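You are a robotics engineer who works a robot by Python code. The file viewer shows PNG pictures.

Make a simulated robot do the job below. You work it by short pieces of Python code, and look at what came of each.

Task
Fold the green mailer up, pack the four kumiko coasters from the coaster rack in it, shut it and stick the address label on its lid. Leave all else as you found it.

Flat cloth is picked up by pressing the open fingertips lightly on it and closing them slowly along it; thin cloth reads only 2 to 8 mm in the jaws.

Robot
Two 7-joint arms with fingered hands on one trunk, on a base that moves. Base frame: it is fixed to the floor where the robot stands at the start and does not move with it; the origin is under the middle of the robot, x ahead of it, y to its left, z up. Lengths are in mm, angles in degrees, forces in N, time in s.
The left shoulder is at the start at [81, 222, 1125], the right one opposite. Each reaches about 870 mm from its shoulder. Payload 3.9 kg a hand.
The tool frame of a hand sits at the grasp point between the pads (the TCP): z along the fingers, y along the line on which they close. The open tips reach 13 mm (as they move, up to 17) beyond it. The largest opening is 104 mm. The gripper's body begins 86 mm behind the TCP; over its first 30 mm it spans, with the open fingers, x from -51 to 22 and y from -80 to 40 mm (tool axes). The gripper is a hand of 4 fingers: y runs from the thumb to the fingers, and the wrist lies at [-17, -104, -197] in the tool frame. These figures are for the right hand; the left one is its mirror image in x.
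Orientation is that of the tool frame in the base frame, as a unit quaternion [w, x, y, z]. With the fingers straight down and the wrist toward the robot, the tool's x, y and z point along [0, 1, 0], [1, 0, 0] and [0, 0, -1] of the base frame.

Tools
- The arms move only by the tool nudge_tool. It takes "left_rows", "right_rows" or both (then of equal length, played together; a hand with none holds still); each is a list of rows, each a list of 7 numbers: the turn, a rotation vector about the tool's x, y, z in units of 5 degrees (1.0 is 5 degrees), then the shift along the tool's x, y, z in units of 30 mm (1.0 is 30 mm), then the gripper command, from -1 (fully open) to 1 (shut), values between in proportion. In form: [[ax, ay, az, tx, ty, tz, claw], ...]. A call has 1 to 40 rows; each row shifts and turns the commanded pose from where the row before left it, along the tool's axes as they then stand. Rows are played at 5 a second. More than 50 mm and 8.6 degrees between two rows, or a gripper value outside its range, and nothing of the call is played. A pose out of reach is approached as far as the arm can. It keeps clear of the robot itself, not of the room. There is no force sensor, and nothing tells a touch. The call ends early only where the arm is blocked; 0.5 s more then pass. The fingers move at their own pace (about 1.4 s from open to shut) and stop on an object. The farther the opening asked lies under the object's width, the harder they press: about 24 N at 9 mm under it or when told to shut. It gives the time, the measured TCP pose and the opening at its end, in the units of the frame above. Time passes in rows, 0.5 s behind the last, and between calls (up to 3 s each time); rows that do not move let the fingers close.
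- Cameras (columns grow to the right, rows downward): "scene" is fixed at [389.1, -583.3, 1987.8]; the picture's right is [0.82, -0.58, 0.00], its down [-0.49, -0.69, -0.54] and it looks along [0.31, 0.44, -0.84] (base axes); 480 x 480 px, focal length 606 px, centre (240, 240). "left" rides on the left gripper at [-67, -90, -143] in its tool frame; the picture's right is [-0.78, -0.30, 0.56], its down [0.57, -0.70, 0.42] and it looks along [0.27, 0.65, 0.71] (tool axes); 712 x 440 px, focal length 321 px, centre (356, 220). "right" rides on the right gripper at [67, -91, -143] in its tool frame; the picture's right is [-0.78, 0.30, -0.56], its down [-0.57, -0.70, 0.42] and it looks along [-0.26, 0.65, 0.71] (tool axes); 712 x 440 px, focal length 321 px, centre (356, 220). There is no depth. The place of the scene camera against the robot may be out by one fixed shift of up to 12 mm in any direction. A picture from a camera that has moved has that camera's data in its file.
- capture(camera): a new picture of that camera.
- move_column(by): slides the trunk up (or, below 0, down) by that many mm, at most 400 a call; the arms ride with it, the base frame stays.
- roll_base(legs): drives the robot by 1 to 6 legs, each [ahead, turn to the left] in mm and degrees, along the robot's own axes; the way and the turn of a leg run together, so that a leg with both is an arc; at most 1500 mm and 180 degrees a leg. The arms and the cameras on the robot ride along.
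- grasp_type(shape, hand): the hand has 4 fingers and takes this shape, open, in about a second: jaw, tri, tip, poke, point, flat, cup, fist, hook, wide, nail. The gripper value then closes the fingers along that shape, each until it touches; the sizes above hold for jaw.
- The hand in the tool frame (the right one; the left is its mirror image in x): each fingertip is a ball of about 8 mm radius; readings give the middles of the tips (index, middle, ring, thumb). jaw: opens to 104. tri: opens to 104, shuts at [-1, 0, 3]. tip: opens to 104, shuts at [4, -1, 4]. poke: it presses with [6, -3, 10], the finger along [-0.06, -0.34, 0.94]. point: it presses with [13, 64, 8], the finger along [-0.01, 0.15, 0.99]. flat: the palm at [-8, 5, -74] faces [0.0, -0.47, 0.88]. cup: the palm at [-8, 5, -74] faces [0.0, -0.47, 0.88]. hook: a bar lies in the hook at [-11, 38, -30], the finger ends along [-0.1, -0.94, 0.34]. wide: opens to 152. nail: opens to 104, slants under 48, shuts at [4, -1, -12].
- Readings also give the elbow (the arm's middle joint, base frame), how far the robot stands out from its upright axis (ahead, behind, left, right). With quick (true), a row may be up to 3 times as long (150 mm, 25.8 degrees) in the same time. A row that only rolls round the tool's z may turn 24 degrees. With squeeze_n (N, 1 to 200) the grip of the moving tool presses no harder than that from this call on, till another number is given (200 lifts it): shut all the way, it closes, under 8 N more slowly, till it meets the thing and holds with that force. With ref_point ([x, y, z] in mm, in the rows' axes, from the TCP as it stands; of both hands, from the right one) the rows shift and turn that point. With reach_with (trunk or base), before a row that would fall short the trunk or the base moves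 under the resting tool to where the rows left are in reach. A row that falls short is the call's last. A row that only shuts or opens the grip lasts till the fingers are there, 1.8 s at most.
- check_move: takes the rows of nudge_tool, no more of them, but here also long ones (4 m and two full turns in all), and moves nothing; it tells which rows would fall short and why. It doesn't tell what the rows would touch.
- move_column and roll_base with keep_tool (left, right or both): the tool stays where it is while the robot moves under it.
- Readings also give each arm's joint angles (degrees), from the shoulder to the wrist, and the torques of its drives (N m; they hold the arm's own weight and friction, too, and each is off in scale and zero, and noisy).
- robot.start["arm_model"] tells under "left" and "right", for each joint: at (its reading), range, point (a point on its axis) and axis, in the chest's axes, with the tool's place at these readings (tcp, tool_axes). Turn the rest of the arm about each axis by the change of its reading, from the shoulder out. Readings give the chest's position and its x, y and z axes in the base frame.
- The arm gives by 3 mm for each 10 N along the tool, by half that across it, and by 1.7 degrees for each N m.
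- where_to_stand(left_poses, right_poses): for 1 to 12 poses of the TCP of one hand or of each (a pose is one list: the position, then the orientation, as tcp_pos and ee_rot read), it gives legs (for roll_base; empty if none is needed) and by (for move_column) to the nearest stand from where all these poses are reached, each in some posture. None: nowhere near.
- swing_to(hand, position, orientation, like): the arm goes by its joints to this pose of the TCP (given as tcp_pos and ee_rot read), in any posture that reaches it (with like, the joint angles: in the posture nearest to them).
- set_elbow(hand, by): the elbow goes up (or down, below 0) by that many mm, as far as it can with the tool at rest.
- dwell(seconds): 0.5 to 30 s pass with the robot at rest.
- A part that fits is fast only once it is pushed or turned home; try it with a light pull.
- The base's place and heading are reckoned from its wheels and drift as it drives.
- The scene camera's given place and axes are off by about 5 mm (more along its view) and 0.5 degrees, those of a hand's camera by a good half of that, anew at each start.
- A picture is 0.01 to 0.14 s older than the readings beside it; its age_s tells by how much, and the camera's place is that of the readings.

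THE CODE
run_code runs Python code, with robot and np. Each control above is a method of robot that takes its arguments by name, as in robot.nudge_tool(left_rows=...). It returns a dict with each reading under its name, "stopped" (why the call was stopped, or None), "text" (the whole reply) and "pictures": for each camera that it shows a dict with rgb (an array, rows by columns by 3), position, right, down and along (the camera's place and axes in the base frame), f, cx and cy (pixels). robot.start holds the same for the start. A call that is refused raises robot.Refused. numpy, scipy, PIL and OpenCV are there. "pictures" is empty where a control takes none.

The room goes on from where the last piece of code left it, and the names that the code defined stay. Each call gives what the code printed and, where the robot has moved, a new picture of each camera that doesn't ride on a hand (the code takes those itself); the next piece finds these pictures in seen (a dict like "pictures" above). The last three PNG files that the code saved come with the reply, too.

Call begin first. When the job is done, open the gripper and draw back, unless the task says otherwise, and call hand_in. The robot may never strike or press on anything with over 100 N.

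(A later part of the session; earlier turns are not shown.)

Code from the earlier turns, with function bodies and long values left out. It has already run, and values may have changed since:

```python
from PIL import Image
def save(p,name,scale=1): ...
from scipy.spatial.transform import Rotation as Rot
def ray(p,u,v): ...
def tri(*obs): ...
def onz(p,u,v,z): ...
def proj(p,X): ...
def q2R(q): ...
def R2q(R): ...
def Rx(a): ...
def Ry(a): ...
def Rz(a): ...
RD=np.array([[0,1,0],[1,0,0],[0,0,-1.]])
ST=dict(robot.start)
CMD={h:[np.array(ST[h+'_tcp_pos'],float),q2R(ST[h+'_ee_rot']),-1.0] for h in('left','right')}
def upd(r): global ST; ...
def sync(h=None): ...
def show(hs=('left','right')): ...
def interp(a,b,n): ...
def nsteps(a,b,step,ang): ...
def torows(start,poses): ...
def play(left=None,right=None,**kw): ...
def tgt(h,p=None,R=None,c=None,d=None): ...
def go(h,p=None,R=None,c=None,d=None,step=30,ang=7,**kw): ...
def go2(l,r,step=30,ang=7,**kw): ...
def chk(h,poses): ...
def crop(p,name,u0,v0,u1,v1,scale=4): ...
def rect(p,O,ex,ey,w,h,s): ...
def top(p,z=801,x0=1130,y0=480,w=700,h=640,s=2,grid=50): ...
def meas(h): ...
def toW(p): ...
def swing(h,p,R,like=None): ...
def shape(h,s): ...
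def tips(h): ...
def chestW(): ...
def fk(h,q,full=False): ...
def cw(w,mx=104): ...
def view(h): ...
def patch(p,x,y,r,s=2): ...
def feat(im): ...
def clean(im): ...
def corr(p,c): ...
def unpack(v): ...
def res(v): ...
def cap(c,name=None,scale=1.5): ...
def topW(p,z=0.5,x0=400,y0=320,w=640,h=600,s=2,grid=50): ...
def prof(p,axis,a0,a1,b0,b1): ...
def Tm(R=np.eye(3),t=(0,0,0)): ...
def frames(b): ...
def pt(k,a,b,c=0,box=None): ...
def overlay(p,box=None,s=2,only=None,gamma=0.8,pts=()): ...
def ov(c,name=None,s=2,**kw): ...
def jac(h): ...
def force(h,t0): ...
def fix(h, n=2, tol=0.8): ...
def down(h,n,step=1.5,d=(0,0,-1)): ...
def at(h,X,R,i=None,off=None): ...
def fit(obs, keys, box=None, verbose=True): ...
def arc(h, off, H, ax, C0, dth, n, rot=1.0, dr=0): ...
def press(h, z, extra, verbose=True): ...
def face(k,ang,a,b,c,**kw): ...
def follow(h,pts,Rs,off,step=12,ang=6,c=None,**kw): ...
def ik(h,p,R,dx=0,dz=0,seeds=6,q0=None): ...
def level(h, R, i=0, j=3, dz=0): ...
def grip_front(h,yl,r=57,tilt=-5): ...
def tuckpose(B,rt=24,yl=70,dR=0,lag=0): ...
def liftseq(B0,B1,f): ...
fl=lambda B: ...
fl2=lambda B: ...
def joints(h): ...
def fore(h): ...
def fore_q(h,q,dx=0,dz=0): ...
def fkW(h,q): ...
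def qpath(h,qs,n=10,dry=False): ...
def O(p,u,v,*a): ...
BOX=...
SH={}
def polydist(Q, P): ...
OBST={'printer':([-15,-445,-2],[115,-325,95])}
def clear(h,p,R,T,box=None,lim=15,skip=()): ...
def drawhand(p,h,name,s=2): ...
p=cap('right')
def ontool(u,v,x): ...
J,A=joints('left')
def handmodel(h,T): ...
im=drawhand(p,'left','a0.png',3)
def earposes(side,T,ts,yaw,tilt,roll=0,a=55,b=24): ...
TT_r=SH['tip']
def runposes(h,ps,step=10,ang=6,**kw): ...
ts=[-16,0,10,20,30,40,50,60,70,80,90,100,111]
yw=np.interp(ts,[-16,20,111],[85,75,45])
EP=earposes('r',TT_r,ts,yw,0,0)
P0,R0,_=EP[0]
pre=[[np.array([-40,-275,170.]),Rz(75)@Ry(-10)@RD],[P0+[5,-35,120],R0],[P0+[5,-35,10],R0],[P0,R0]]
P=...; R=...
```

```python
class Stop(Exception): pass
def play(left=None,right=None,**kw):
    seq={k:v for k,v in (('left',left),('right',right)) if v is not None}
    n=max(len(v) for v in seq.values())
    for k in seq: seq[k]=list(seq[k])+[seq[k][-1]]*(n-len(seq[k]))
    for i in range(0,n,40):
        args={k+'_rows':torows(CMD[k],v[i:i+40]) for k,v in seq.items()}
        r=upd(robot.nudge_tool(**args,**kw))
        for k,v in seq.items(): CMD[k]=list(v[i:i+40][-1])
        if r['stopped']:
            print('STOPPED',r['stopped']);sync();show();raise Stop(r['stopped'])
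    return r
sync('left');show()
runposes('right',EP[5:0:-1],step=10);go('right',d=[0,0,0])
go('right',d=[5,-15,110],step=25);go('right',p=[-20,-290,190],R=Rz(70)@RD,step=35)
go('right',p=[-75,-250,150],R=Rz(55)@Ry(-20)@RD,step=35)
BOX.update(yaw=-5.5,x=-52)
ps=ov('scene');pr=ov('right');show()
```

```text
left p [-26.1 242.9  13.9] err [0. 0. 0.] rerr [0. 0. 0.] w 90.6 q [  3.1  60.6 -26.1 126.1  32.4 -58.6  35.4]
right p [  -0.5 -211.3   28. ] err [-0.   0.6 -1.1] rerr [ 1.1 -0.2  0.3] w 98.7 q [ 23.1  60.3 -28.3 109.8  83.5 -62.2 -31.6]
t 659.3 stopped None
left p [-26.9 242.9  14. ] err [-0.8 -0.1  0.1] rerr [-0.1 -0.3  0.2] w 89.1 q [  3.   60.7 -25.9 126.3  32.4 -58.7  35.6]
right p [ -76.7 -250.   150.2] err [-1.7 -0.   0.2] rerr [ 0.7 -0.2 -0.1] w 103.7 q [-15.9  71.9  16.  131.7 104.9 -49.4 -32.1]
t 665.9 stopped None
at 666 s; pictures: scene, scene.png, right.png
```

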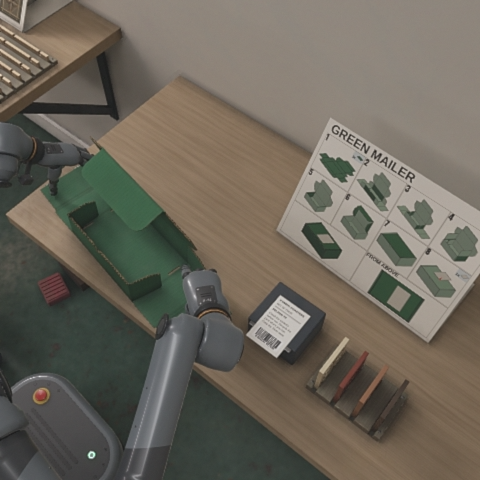

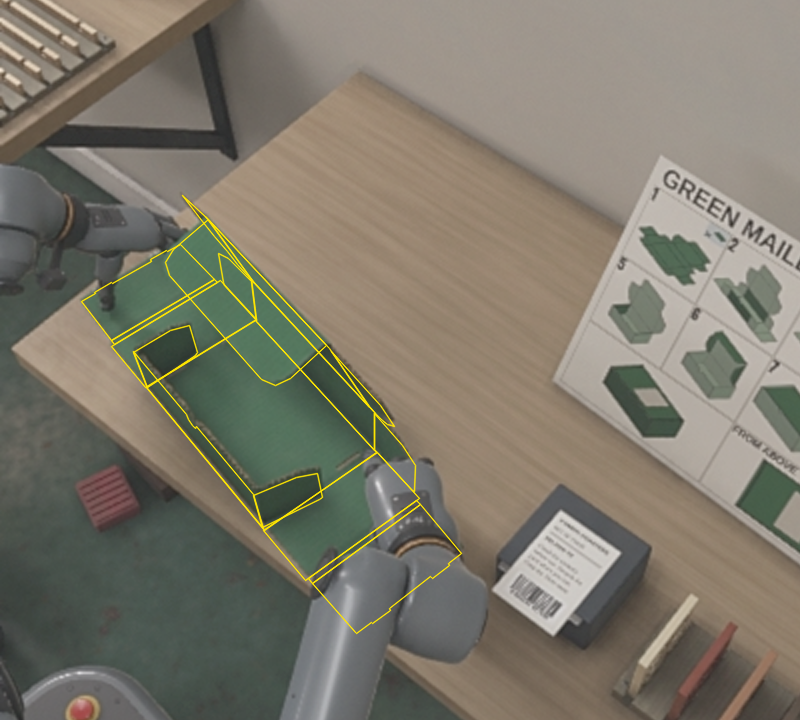

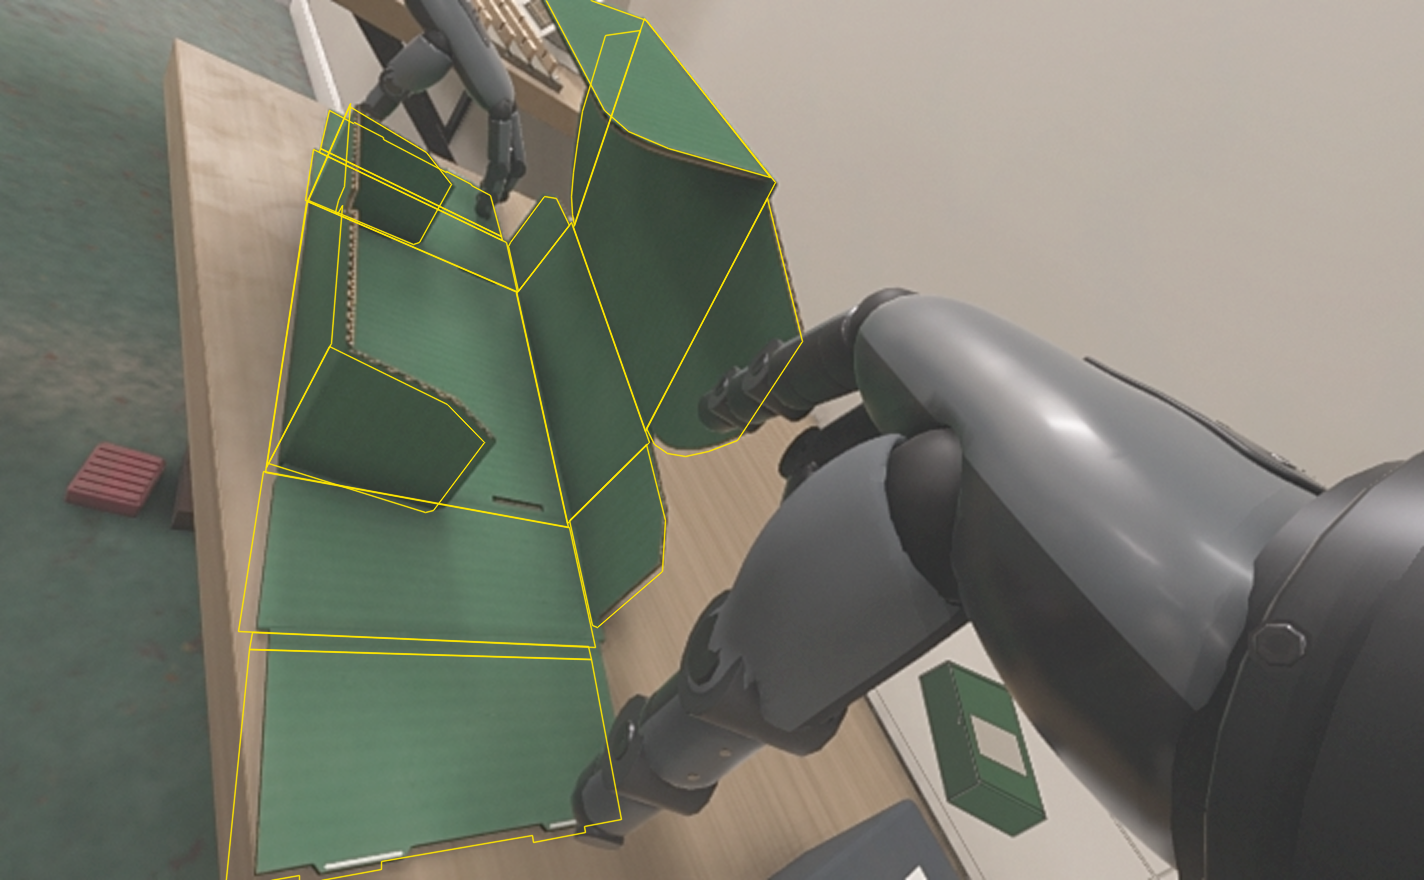

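```python
BOX=fit([O(pr,257,628,'Sr',77.2,-77.5),O(pr,275,470,'Sr',0,-77.5),O(pr,604,639,'Sr',77.2,77.5),O(pr,256,873,'Ir',74.8,-71),O(pr,329,111,'Il',74.8,71),O(pr,771,178,'T',0,-104.8),O(pr,664,567,'EBr',72,58.5),O(pr,545,197,'EBl',72,-58.5),O(pr,349,349,'F',76.5,118),O(pr,494,441,'EFr',72,-58.5),O(pr,651,439,'B',77.2,-118)],['x','y','yaw','B','L','F','EFr','EBr'])
go('left',d=[0,0,60],step=20)
JT={}
for w in (20,40,60,80):
    go('left',c=cw(w));JT[w]=np.array(ST['left_fingertips']);print(w,JT[w].tolist())
for w in (20,40,60,80):
  for tilt in (0,5):
    R=Rz(BOX['yaw']-3)@Ry(tilt)@RD
    for xb in (40,50,60,66):
        P=pt('floor',xb,-45,10)-R@JT[w][1]
        print(w,tilt,xb,clear('left',P,R,JT[w],skip=['floor']))
```

```text
{'x': -48.3, 'y': 8.9, 'yaw': -4.8, 'B': 86.6, 'L': 18.3, 'F': 91.8, 'EFr': 81.1, 'EBr': 2.0} res [ 0.5 -0.3  1.   0.2 -0.3  0.8 -0.9  1.   0.3 -0.7  0.2 -0.5  0.2 -0.9 -0.6 -1.3  0.4 -1.5  0.5  0.   1.1 -0.2]
20 [[-8.5, 17.2, 2.7], [10.8, 17.7, 4.1], [30.6, 18.5, 0.1], [0.4, -19.6, 2.7]]
40 [[-8.9, 27.1, 4.3], [11.2, 28.3, 4.4], [31.9, 27.4, 0.6], [-0.6, -27.6, 2.4]]
60 [[-10.9, 37.2, 4.5], [10.8, 37.3, 3.9], [33.1, 38.0, 0.3], [-0.8, -38.7, 3.3]]
80 [[-10.8, 48.0, 4.3], [11.3, 47.2, 3.6], [34.6, 48.3, 0.1], [0.9, -49.0, 3.1]]
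20 0 40 {'B': (6, 'ring'), 'L': (14, 'ring'), 'T': (5, 'wrist'), 'table': (3, 'mid')}
20 0 50 {'B': (-4, 'ring'), 'L': (5, 'ring'), 'T': (-5, 'wrist'), 'table': (3, 'mid')}
20 0 60 {'B': (-11, 'idx'), 'L': (-5, 'ring'), 'T': (-15, 'wrist'), 'table': (3, 'mid')}
20 0 66 {'B': (-12, 'mid'), 'L': (-11, 'mid'), 'T': (-20, 'wrist'), 'table': (3, 'mid')}
20 5 40 {'B': (2, 'ring'), 'L': (8, 'mid'), 'T': (-12, 'wrist'), 'table': (3, 'mid')}
20 5 50 {'B': (-8, 'ring'), 'L': (-2, 'mid'), 'T': (-22, 'wrist'), 'table': (3, 'mid')}
20 5 60 {'B': (-12, 'mid'), 'L': (-11, 'mid'), 'T': (-32, 'wrist'), 'table': (3, 'mid')}
20 5 66 {'B': (-10, 'idx'), 'L': (-15, 'palm'), 'T': (-38, 'wrist'), 'table': (3, 'mid')}
40 0 40 {'B': (12, 'mid'), 'T': (13, 'wrist'), 'table': (3, 'mid')}
40 0 50 {'B': (2, 'mid'), 'L': (11, 'ring'), 'T': (5, 'wrist'), 'table': (3, 'mid')}
40 0 60 {'B': (-8, 'mid'), 'L': (3, 'mid'), 'T': (-4, 'wrist'), 'table': (3, 'mid')}
40 0 66 {'B': (-11, 'ring'), 'L': (-3, 'mid'), 'T': (-10, 'wrist'), 'table': (3, 'mid')}
40 5 40 {'B': (8, 'mid'), 'T': (-4, 'wrist'), 'table': (3, 'mid')}
40 5 50 {'B': (-1, 'mid'), 'L': (7, 'mid'), 'T': (-12, 'wrist'), 'table': (3, 'mid')}
40 5 60 {'B': (-11, 'mid'), 'L': (-2, 'mid'), 'T': (-21, 'wrist'), 'table': (3, 'mid')}
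40 5 66 {'B': (-12, 'ring'), 'L': (-8, 'ring'), 'T': (-27, 'wrist'), 'table': (3, 'mid')}
60 0 40 {'F': (11, 'thumb'), 'table': (3, 'idx')}
60 0 50 {'B': (7, 'mid'), 'T': (13, 'wrist'), 'table': (3, 'idx')}
60 0 60 {'B': (-2, 'mid'), 'L': (8, 'ring'), 'T': (5, 'wrist'), 'table': (3, 'idx')}
60 0 66 {'B': (-8, 'mid'), 'L': (2, 'ring'), 'T': (-1, 'wrist'), 'table': (3, 'idx')}
60 5 40 {'B': (14, 'mid'), 'T': (4, 'wrist'), 'table': (3, 'idx')}
60 5 50 {'B': (4, 'mid'), 'L': (12, 'ring'), 'T': (-5, 'wrist'), 'table': (3, 'idx')}
60 5 60 {'B': (-6, 'mid'), 'L': (3, 'ring'), 'T': (-12, 'wrist'), 'table': (3, 'idx')}
60 5 66 {'B': (-12, 'ring'), 'L': (-2, 'mid'), 'T': (-18, 'wrist'), 'table': (3, 'idx')}
80 0 40 {'F': (0, 'thumb'), 'table': (3, 'idx')}
80 0 50 {'F': (10, 'thumb'), 'table': (3, 'idx')}
80 0 60 {'B': (5, 'mid'), 'T': (13, 'wrist'), 'table': (3, 'idx')}
80 0 66 {'B': (-1, 'mid'), 'L': (10, 'mid'), 'T': (8, 'wrist'), 'table': (3, 'idx')}
80 5 40 {'F': (4, 'thumb'), 'T': (13, 'wrist'), 'table': (2, 'idx')}
80 5 50 {'F': (14, 'thumb'), 'B': (11, 'mid'), 'T': (4, 'wrist'), 'table': (2, 'idx')}
80 5 60 {'B': (1, 'mid'), 'L': (11, 'mid'), 'T': (-5, 'wrist'), 'table': (2, 'idx')}
80 5 66 {'B': (-5, 'mid'), 'L': (5, 'ring'), 'T': (-10, 'wrist'), 'table': (2, 'idx')}
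at 672 s; pictures: scene
```

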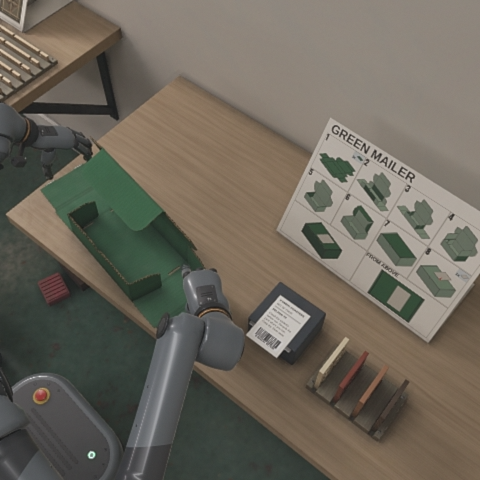

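```python
def anchorpath(h,T,yb,tilt=-30,Bang=87.5,yaw=0):
    R=Rz(BOX['yaw']+yaw)@Ry(tilt)@RD
    tw=T@R.T;zt=10.0;hz=zt+tw[1,2]-tw[3,2]
    u=Rz(BOX['yaw'])[:,0];lead=max((tw[i]-tw[3])@u for i in range(3))
    xb=76.6+hz/np.tan(np.radians(Bang))-9.7-lead
    P=pt('floor',xb,yb,zt+0.5)-R@T[3]
    return [[P+u*-75+[0,0,125],R],[P+u*-25+[0,0,80],R],[P+u*-12+[0,0,35],R],[P+u*-8+[0,0,8],R],[P+[0,0,5],R],[P,R]]
AP=anchorpath('left',JT[80],10)
prev=None
for P,R in AP:
    e=ik('left',P,R,seeds=1)
    print(P,clear('left',P,R,JT[80]),e,fore_q('left',e[1]))
P=AP[0][0];print(clear('left',np.array([-140,243,130.]),AP[0][1],JT[80]),clear('left',np.array([P[0],120,P[2]]),AP[0][1],JT[80]))
```

```text
[-96.7  22.1 162.2] {'T': (-10, 'ring')} (0.0, array([ 12.3,  25.3, -58.7, 139. , -34.7, -87.6,  56.1]), 5.0) (array([-306.1,   22.1,  233.2]), array([-385.8,  321. ,   86.9]))
[-46.8  17.9 117.2] {'L': (10, 'idx'), 'T': (-13, 'palm')} (0.0, array([ 10.8,  24.1, -53.9, 128. , -33.2, -76. ,  58.2]), 16.0) (array([-256.6,   19.9,  187. ]), array([-391.6,  316.8,   83.8]))
[-33.9  16.8  72.2] {'F': (8, 'thumb'), 'L': (9, 'idx')} (0.0, array([ 16.2,  32.1, -59.9, 122.2, -32.3, -72.9,  71.5]), 21.8) (array([-244.9,   31.9,  136.4]), array([-366.7,  350.2,  106.2]))
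[-29.9  16.5  45.2] {'floor': (9, 'thumb'), 'F': (7, 'thumb'), 'B': (9, 'idx'), 'L': (13, 'idx')} (0.0, array([ 14.3,  31.4, -60.1, 118. , -35.1, -68.9,  73.9]), 26.0) (array([-241. ,   34. ,  108.8]), array([-376.3,  348.1,  101.7]))
[-21.9  15.8  42.2] {'floor': (6, 'thumb'), 'F': (15, 'thumb'), 'B': (1, 'idx'), 'L': (7, 'ring')} (0.0, array([ 17.7,  33.2, -62. , 116.8, -33.3, -69.4,  76.9]), 27.2) (array([-233.1,   36.4,  105. ]), array([-360.2,  354.1,  110.9]))
[-21.9  15.8  37.2] {'floor': (1, 'thumb'), 'F': (15, 'thumb'), 'B': (1, 'idx'), 'L': (10, 'ring'), 'table': (4, 'thumb')} (0.0, array([ 17.4,  33.1, -62.1, 116.1, -33.9, -68.8,  77.4]), 27.9) (array([-233.1,   37. ,   99.9]), array([-362. ,  353.8,  110. ]))
{} {'T': (-6, 'idx')}
at 672 s; pictures: none, as the robot has not moved
```

```python
def Tj(h,w):
    ws=sorted(JT);T=np.array([[np.interp(w,ws,[JT[k][i][j] for k in ws]) for j in range(3)] for i in range(4)])
    return T*([1,1,1] if h=='left' else [-1,1,1])
JT[104]=np.array([[-12,59,3],[11,60,4],[35,60,0],[0,-60,1.]]);JT[0]=np.array([[-7,8,4],[11,8,4],[30,8,0],[0,-9,3.]])
def pathclear(h,W,Tf,box=None,skip=(),n=6,lim=12):
    # W: list of [p,R,w]
    for a,b in zip(W,W[1:]):
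        worst={}
        for t in np.linspace(0,1,n):
            R=Rot.from_rotvec(Rot.from_matrix(b[1]@a[1].T).as_rotvec()*t).as_matrix()@a[1]
            c=clear(h,a[0]+(b[0]-a[0])*t,R,Tf(a[2]+(b[2]-a[2])*t),box,lim=lim,skip=skip)
            for k,v in c.items():
                if k not in worst or v[0]<worst[k][0]: worst[k]=v
        e=ik(h,b[0],b[1],seeds=1);fo,el=fore_q(h,e[1])
        print(np.round(b[0]),worst,'ik',e[0],e[2],'fore',fo.round(),'elb',el.round())
def RB(yaw=0,tilt=0,roll=0): return Rz(BOX['yaw'])@Rx(roll)@Rz(yaw)@Ry(tilt)@RD
def PB(x,y,z): return np.array([BOX['x'],BOX['y'],0])+Rz(BOX['yaw'])@np.array([x,y,z],float)
Pf,Rf=AP[-1]
W=[[meas('left')[0],meas('left')[1],80],[PB(-70,240,125),RB(-10,-30),30],[PB(-60,150,122),RB(-8,-42),30],[PB(-40,30,120),RB(0,-45),30],[PB(20,10,95),RB(0,-42),30],[PB(25,10,55),RB(0,-33),50],[Pf+[-6,0,8],Rf,80],[Pf,Rf,80]]
pathclear('left',W,lambda w:Tj('left',w))
```

```text
[-98. 254. 125.] {} ik 0.0 3.1 fore [-299.  327.  186.] elb [-556.  502.  330.]
[-96. 163. 122.] {} ik 0.0 3.1 fore [-308.  223.  138.] elb [-547.  460.  199.]
[-86.  42. 120.] {} ik 0.0 13.4 fore [-306.   59.  127.] elb [-470.  357.   91.]
[-28.  17.  95.] {'T': (11, 'mid')} ik 0.0 24.4 fore [-247.   37.  113.] elb [-398.  344.   93.]
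[-23.  17.  55.] {'T': (12, 'palm')} ik 0.0 26.7 fore [-237.   35.  107.] elb [-380.  346.   99.]
[-28.  16.  45.] {'F': (9, 'thumb'), 'B': (7, 'idx'), 'floor': (9, 'thumb'), 'L': (11, 'ring')} ik 0.0 26.2 fore [-239.   35.  108.] elb [-369.  351.  106.]
[-22.  16.  37.] {'floor': (1, 'thumb'), 'F': (9, 'thumb'), 'B': (1, 'idx'), 'L': (10, 'ring'), 'table': (4, 'thumb')} ik 0.0 27.9 fore [-233.   37.  100.] elb [-362.  354.  110.]
at 672 s; pictures: none, as the robot has not moved
```

```python
def runW(h,W,step=25,ang=6,**kw):
    seq=[];cur=CMD[h]
    for q in W:
        b=[np.array(q[0],float),q[1],cw(q[2])];seq+=interp(cur,b,nsteps(cur,b,step,ang));cur=b
    return play(**{h:seq},**kw)
go('left',c=cw(30),d=[-15,15,35])
W[1][0]=PB(-55,250,125)
chk('left',W[1:])
runW('left',W[1:4]);show(['left']);print(fore('left'),joints('left')[0][3])
runW('left',W[4:7],step=15);fix('left');show(['left']);print(tips('left'),fore('left'))
pr=ov('right');pl=ov('left')
```

```text
every row is in reach
left fingertips at the last pose, as now bent (base frame): [[666.0, 164.0, 842.0], [664.0, 184.0, 842.0], [660.0, 205.0, 846.0], [619.0, 169.0, 817.0]]
left p [-86.   43.3 119.3] err [-0.4  1.2 -0.7] rerr [0.1 0.2 0.1] w 28.9 q [-19.   16.5 -48.  129.4 -64.5 -45.3  59.7]
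t 676.0 stopped None
[-306.8   46.3  132.3] [-548.   282.2   75.3]
left p [-28.4  15.8  44.9] err [-0.5  0.  -0.3] rerr [0.1 0.1 0.1] w 81.3 q [ -3.1  12.1 -46.6 115.3 -43.1 -57.   53. ]
t 678.9 stopped None
[[ 13.6   0.5  65.5]
 [ 14.6  23.6  65.2]
 [ 15.2  46.5  68.1]
 [-68.4  19.5  18.1]] [-236.2   13.7  117.9]
at 679 s; pictures: scene, right.png, left.png
```

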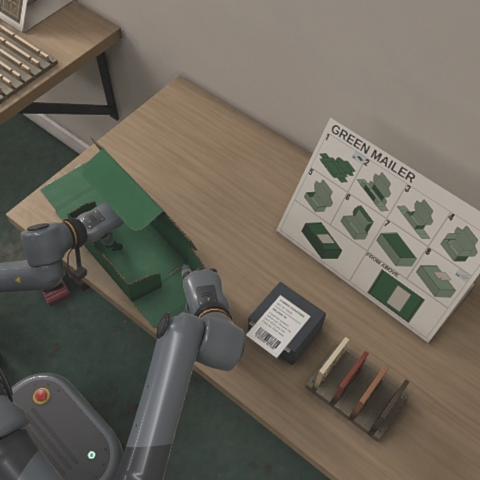

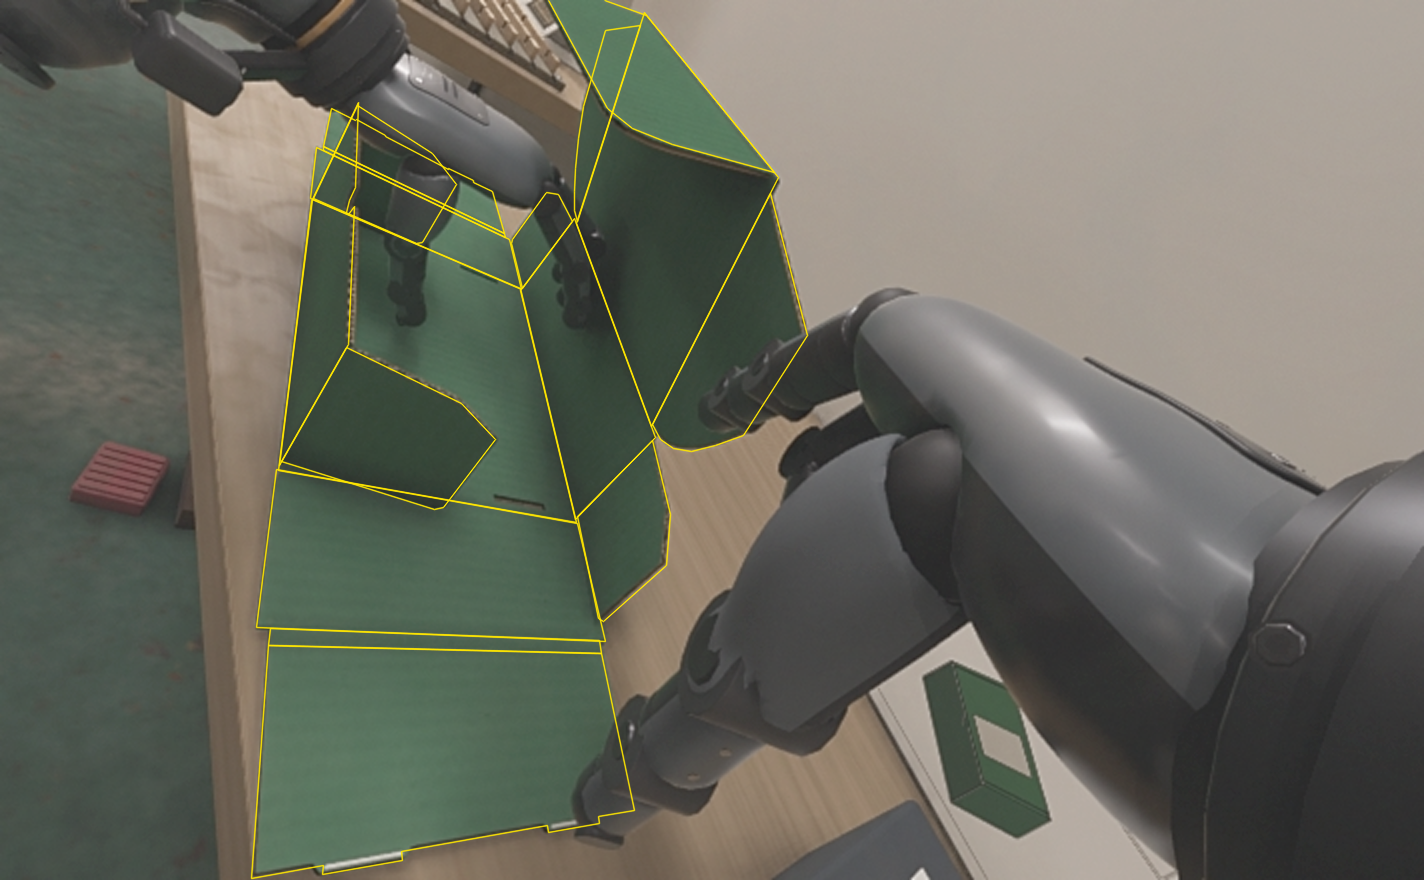

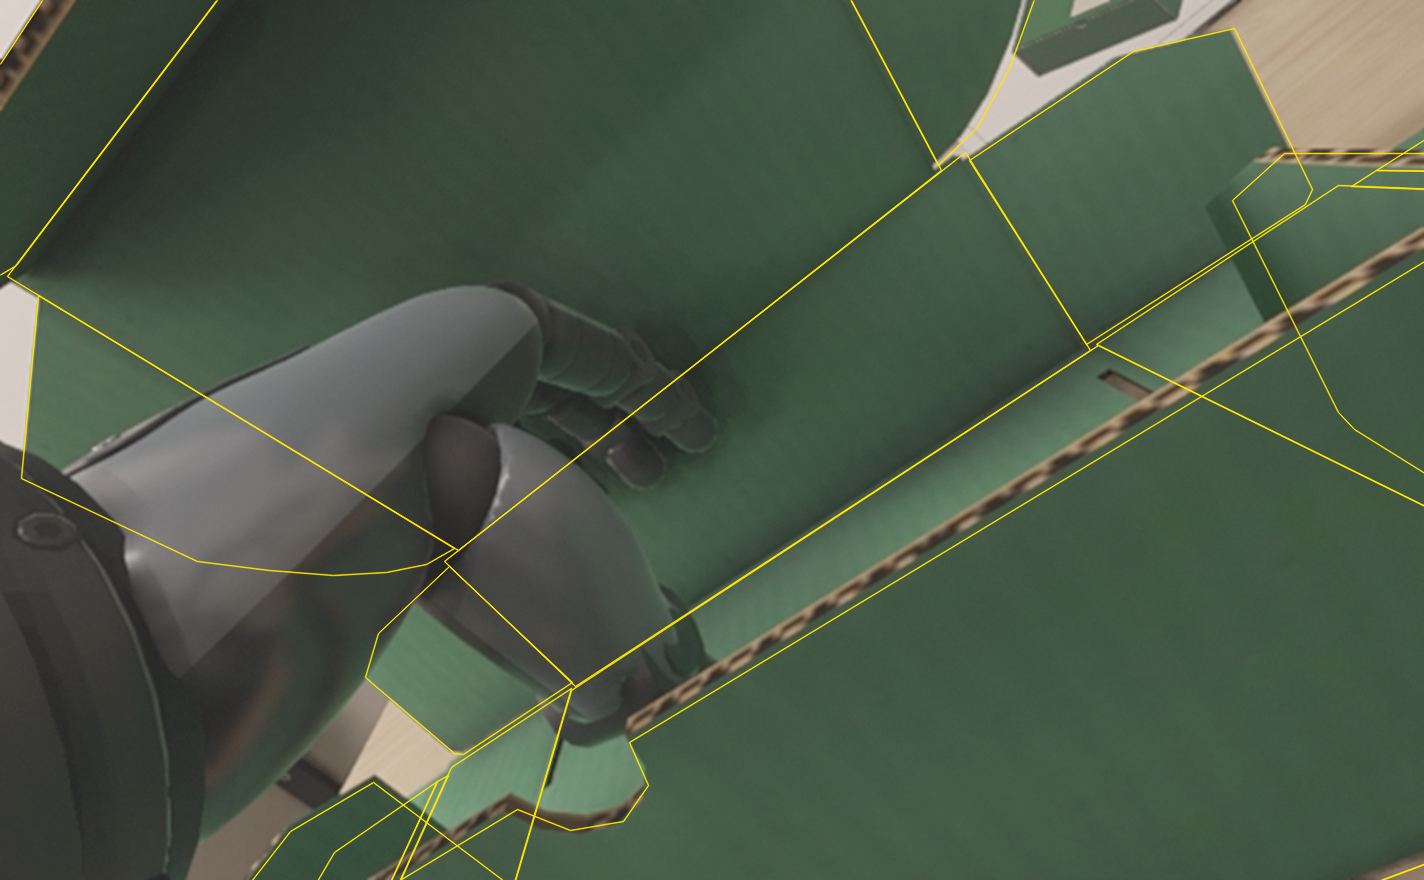

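```python
go('left',p=Pf+[0,0,6],step=6);fix('left')
press('left',Pf[2],11);print(tips('left'))
def tobox(X): return (np.array(X)-[BOX['x'],BOX['y'],0])@Rz(BOX['yaw'])
print(tobox(tips('left')))
OBST['printer']=([-20,-450,-2],[120,-318,97])
def earposes(side,T,ts,yaw,tilt,roll=0,a=55,b=24,lean=0):
    g=1 if side=='r' else -1;out=[]
    for t,y in zip(ts,yaw):
        R=Rz(BOX['yaw'])@Rz(g*y)@Ry(tilt)@Rx(g*roll)@RD;out.append([face('EB'+side,t,a,g*b,-9.7)-R@T[0],R,t])
    return out
ts=[-14,0,10,20,30,40,50,60,70,80,90,100,111];yw=np.interp(ts,[-14,20,111],[80,75,50])
EP=earposes('r',TT_r,ts,yw,4,5,a=57,b=20)
for P,R,t in EP[::2]:
    print('  ',t,P,clear('right',P,R,TT_r,dict(BOX,EBr=max(t,0))),ik('right',P,R,seeds=1)[::2])
P0,R0,_=EP[0]
pre=[[meas('right')[0],meas('right')[1],0],[np.array([-30,-275,170.]),RB(75,-5),0],[P0+[8,-28,125],R0,0],[P0+[8,-6,40],R0,0],[P0,R0,0]]
pathclear('right',pre,lambda w:TT_r)
pr=ov('right');pl=ov('left')
```

```text
left press meas [-25.6  15.2  38.3] F [-5.4  2.2 16.4] tipz [58.4 58.1 60.8 13.8]
[[ 16.6  -0.1  58.4]
 [ 17.7  23.   58.1]
 [ 18.4  45.9  60.8]
 [-62.6  18.6  13.8]]
[[ 65.4  -3.6  58.4]
 [ 64.6  19.5  58.1]
 [ 63.4  42.5  60.8]
 [-15.1   8.5  13.8]]
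   -14 [  35.1 -228.6   24.2] {'EBr': (11, 'idx')} (0.0, 39.5)
   10 [   7.6 -231.2   25.6] {'EBr': (-1, 'idx'), 'Sr': (10, 'idx')} (0.0, 43.2)
   30 [ -16.  -225.3   26.7] {'EBr': (0, 'idx'), 'Sr': (11, 'idx')} (0.0, 37.1)
   50 [ -37.9 -212.5   27.8] {'EBr': (0, 'idx'), 'Sr': (12, 'idx')} (0.0, 29.1)
   70 [ -54.7 -194.2   28.5] {'EBr': (0, 'idx'), 'Sr': (13, 'idx')} (0.0, 23.2)
   90 [ -65.  -172.4   28.9] {'floor': (15, 'idx'), 'EFr': (13, 'idx'), 'EBr': (0, 'idx'), 'Sr': (14, 'idx')} (0.0, 18.3)
   111 [ -68.1 -148.5   28.9] {'floor': (14, 'idx'), 'EBr': (0, 'idx')} (0.0, 15.9)
[ -30. -275.  170.] {} ik 0.0 30.8 fore [ -91. -352.  382.] elb [-385. -490.  275.]
[  43. -257.  149.] {} ik 0.0 27.1 fore [  19. -308.  376.] elb [-282. -437.  276.]
[  43. -235.   64.] {'printer': (13, 'thumb')} ik 0.0 40.3 fore [  22. -285.  293.] elb [-284. -436.  270.]
[  35. -229.   24.] {} ik 0.0 39.5 fore [  15. -279.  253.] elb [-294. -425.  232.]
at 683 s; pictures: scene, right.png, left.png
```

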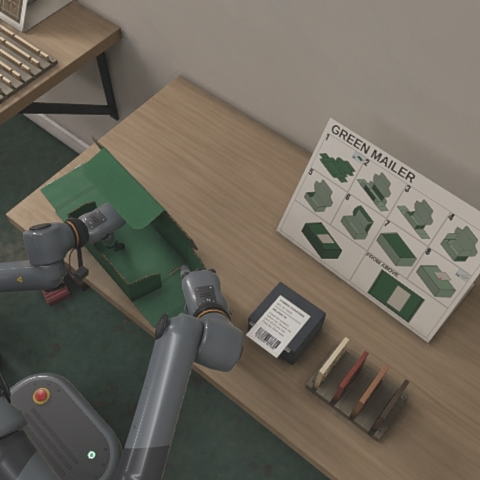

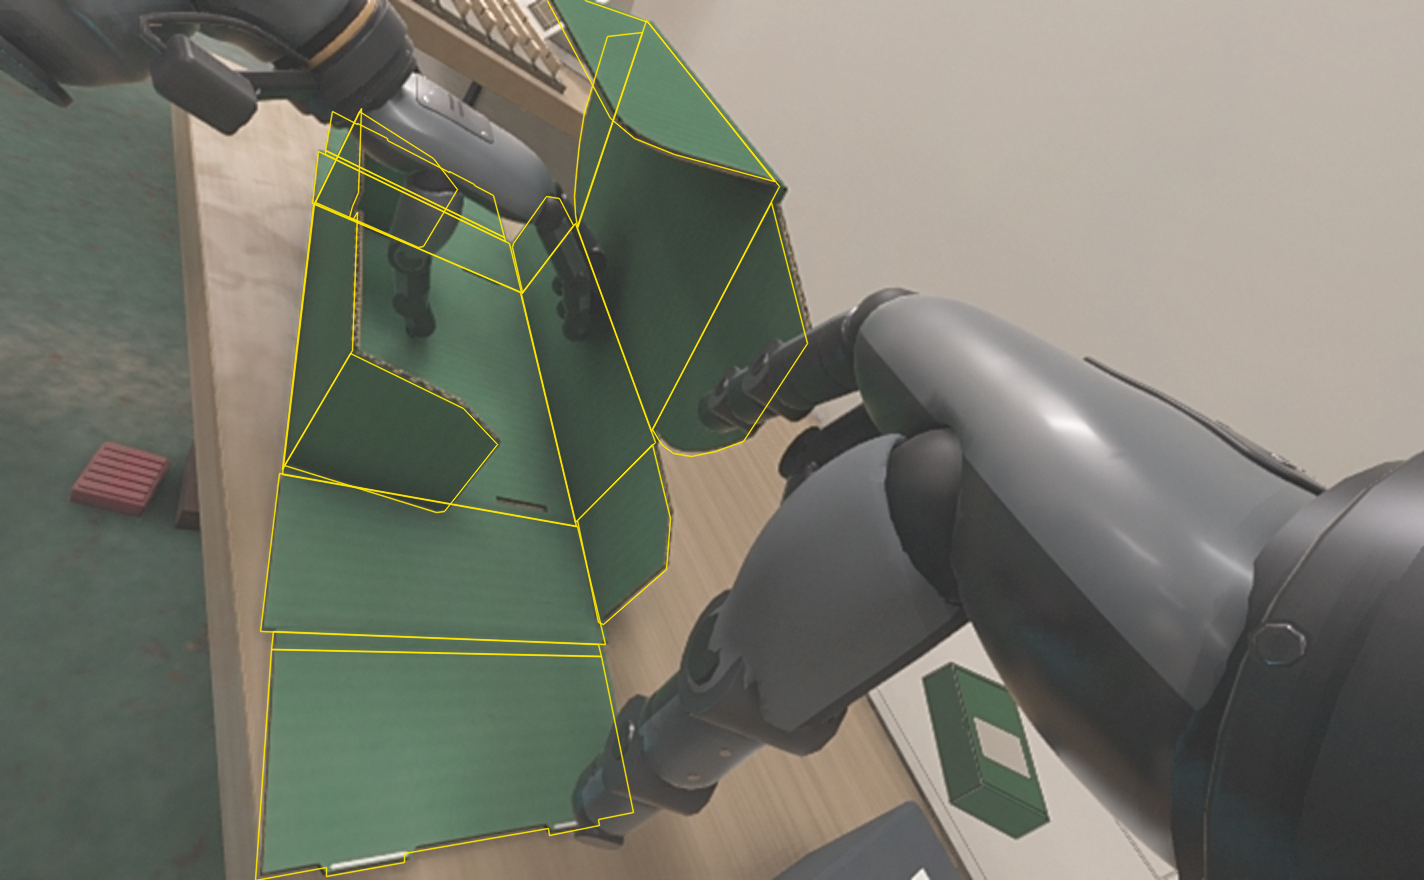

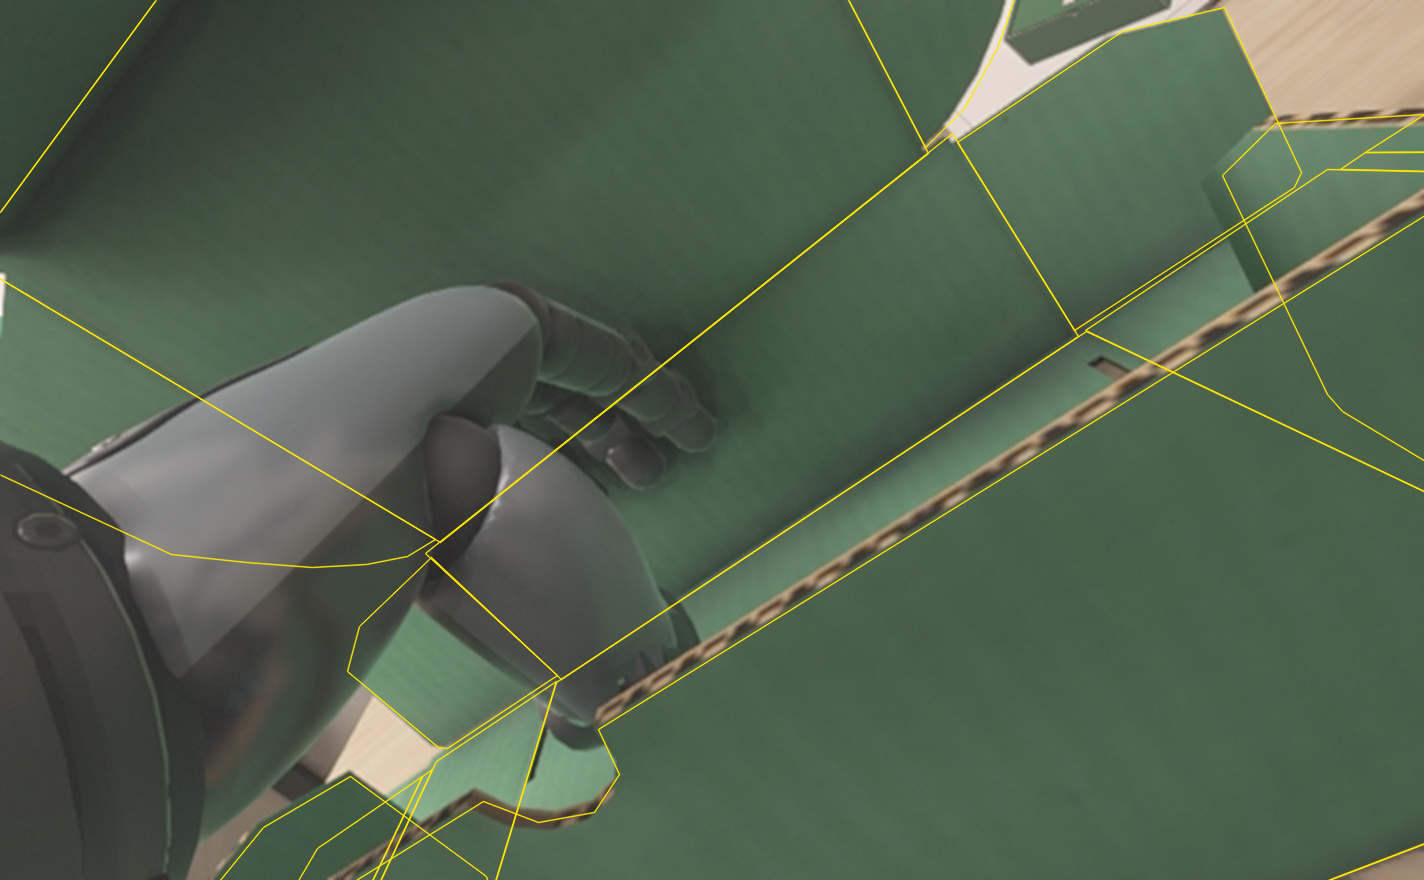

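```python
runposes('right',pre[1:3],step=30);runposes('right',pre[3:],step=14);fix('right');show(['right'])
tq0=np.array(ST['right_joint torques'])
runposes('right',EP[1:6],step=7);print(force('right',tq0));show()
b=dict(BOX,EBr=40);pr=ov('right',box=b);pl=ov('left',box=b)
```

```text
right p [  34.9 -228.5   24.7] err [-0.1  0.1  0.5] rerr [ 0.9 -0.2  0.3] w 103.7 q [ 37.6  54.7 -34.6  90.1  92.8 -74.5 -46.6]
t 688.9 stopped None
[2.2 1.1 1.5]
left p [-23.   15.9  38.2] err [-0.8  1.  12. ] rerr [-0.3  0.6 -0.3] w 78.4 q [ -2.6  11.7 -45.8 113.9 -42.  -56.   53. ]
right p [ -28.3 -221.2   26.1] err [-0.8 -1.5 -1.2] rerr [ 1.  -0.3  0.1] w 103.7 q [ 24.   64.4 -30.4 111.5  87.4 -64.7 -27.9]
t 691.4 stopped None
at 691 s; pictures: scene, right.png, left.png
```

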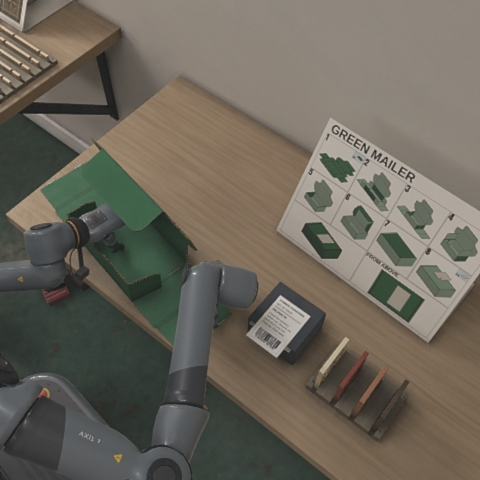

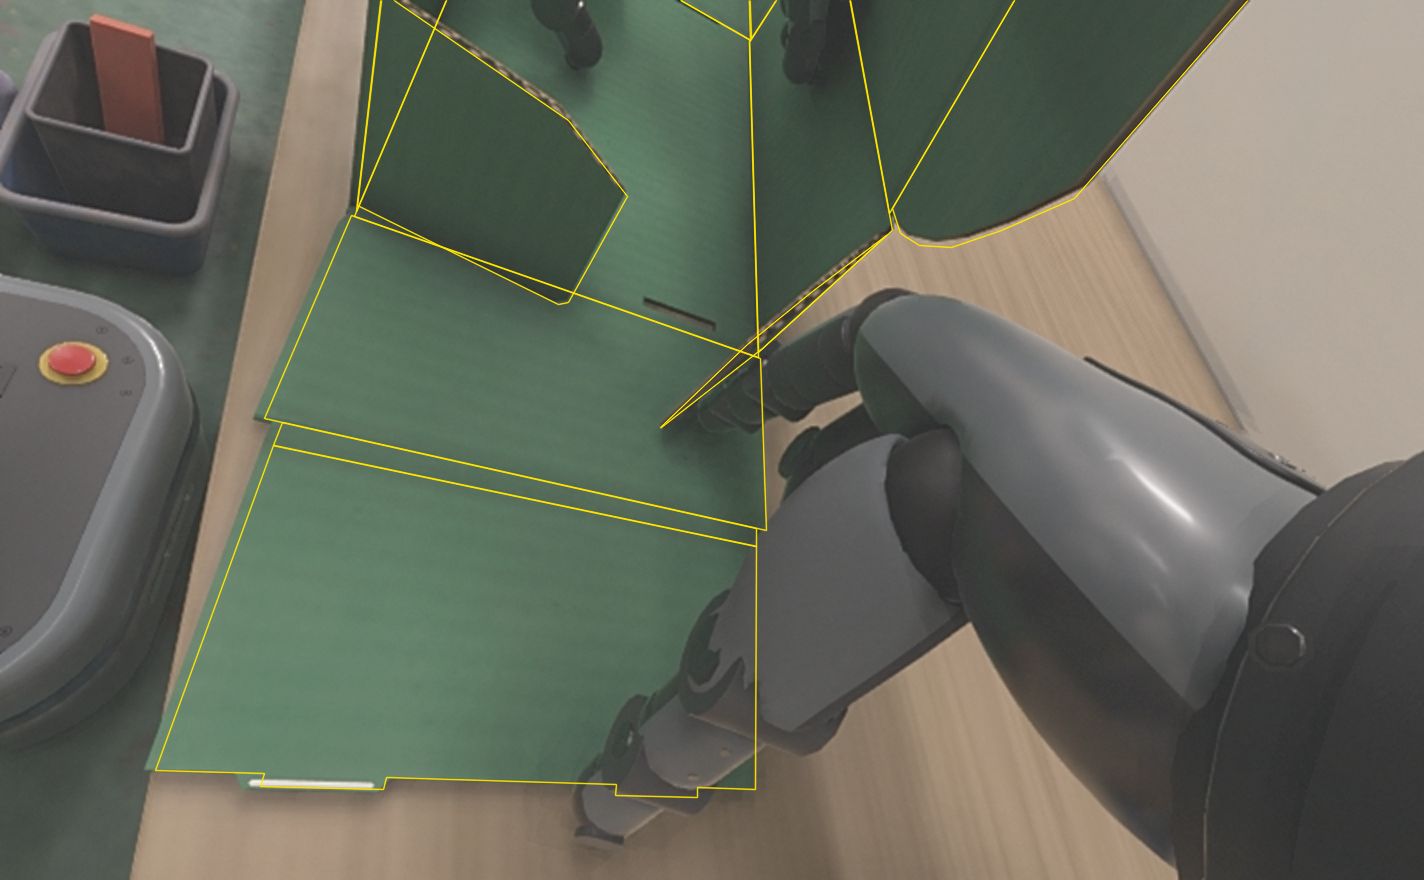

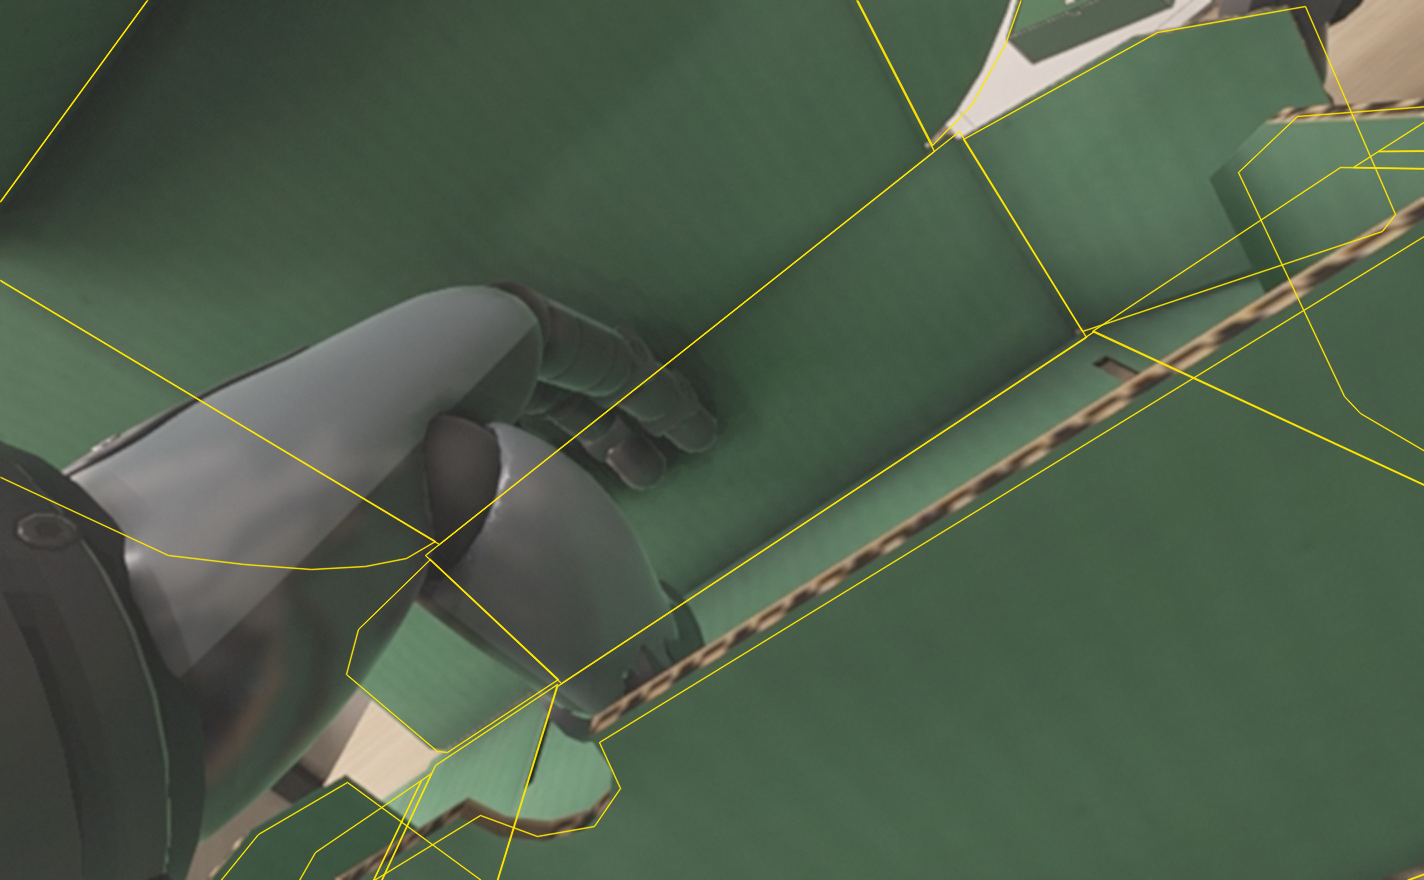

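```python
EP=earposes('r',TT_r,ts[:-1]+[107,114],np.interp(ts[:-1]+[107,114],[-14,20,111],[80,75,50]),4,5,a=57,b=20)
runposes('right',EP[6:],step=7);print(force('right',tq0));show()
b=dict(BOX,EBr=114);pr=ov('right','r1.png',box=b)
upd(robot.dwell(seconds=18))
runposes('right',EP[-2:6:-1],step=8)
go('right',d=[-5,-30,40],step=20)
b=dict(BOX,EBr=88);pr=ov('right','r2.png',box=b)
```

```text
[ 3.3 -2.   3.8]
left p [-23.   15.9  38.2] err [-0.8  1.  12. ] rerr [-0.3  0.6 -0.1] w 78.4 q [ -2.6  11.7 -45.9 113.8 -42.  -56.   53. ]
right p [ -66.8 -146.2   31.5] err [ 0.4 -0.6  2.6] rerr [ 1.  -0.1  0.4] w 101.6 q [ 18.1  62.5 -35.  128.5  60.1 -60.   11.1]
t 695.0 stopped None
at 717 s; pictures: scene, r1.png, r2.png
```

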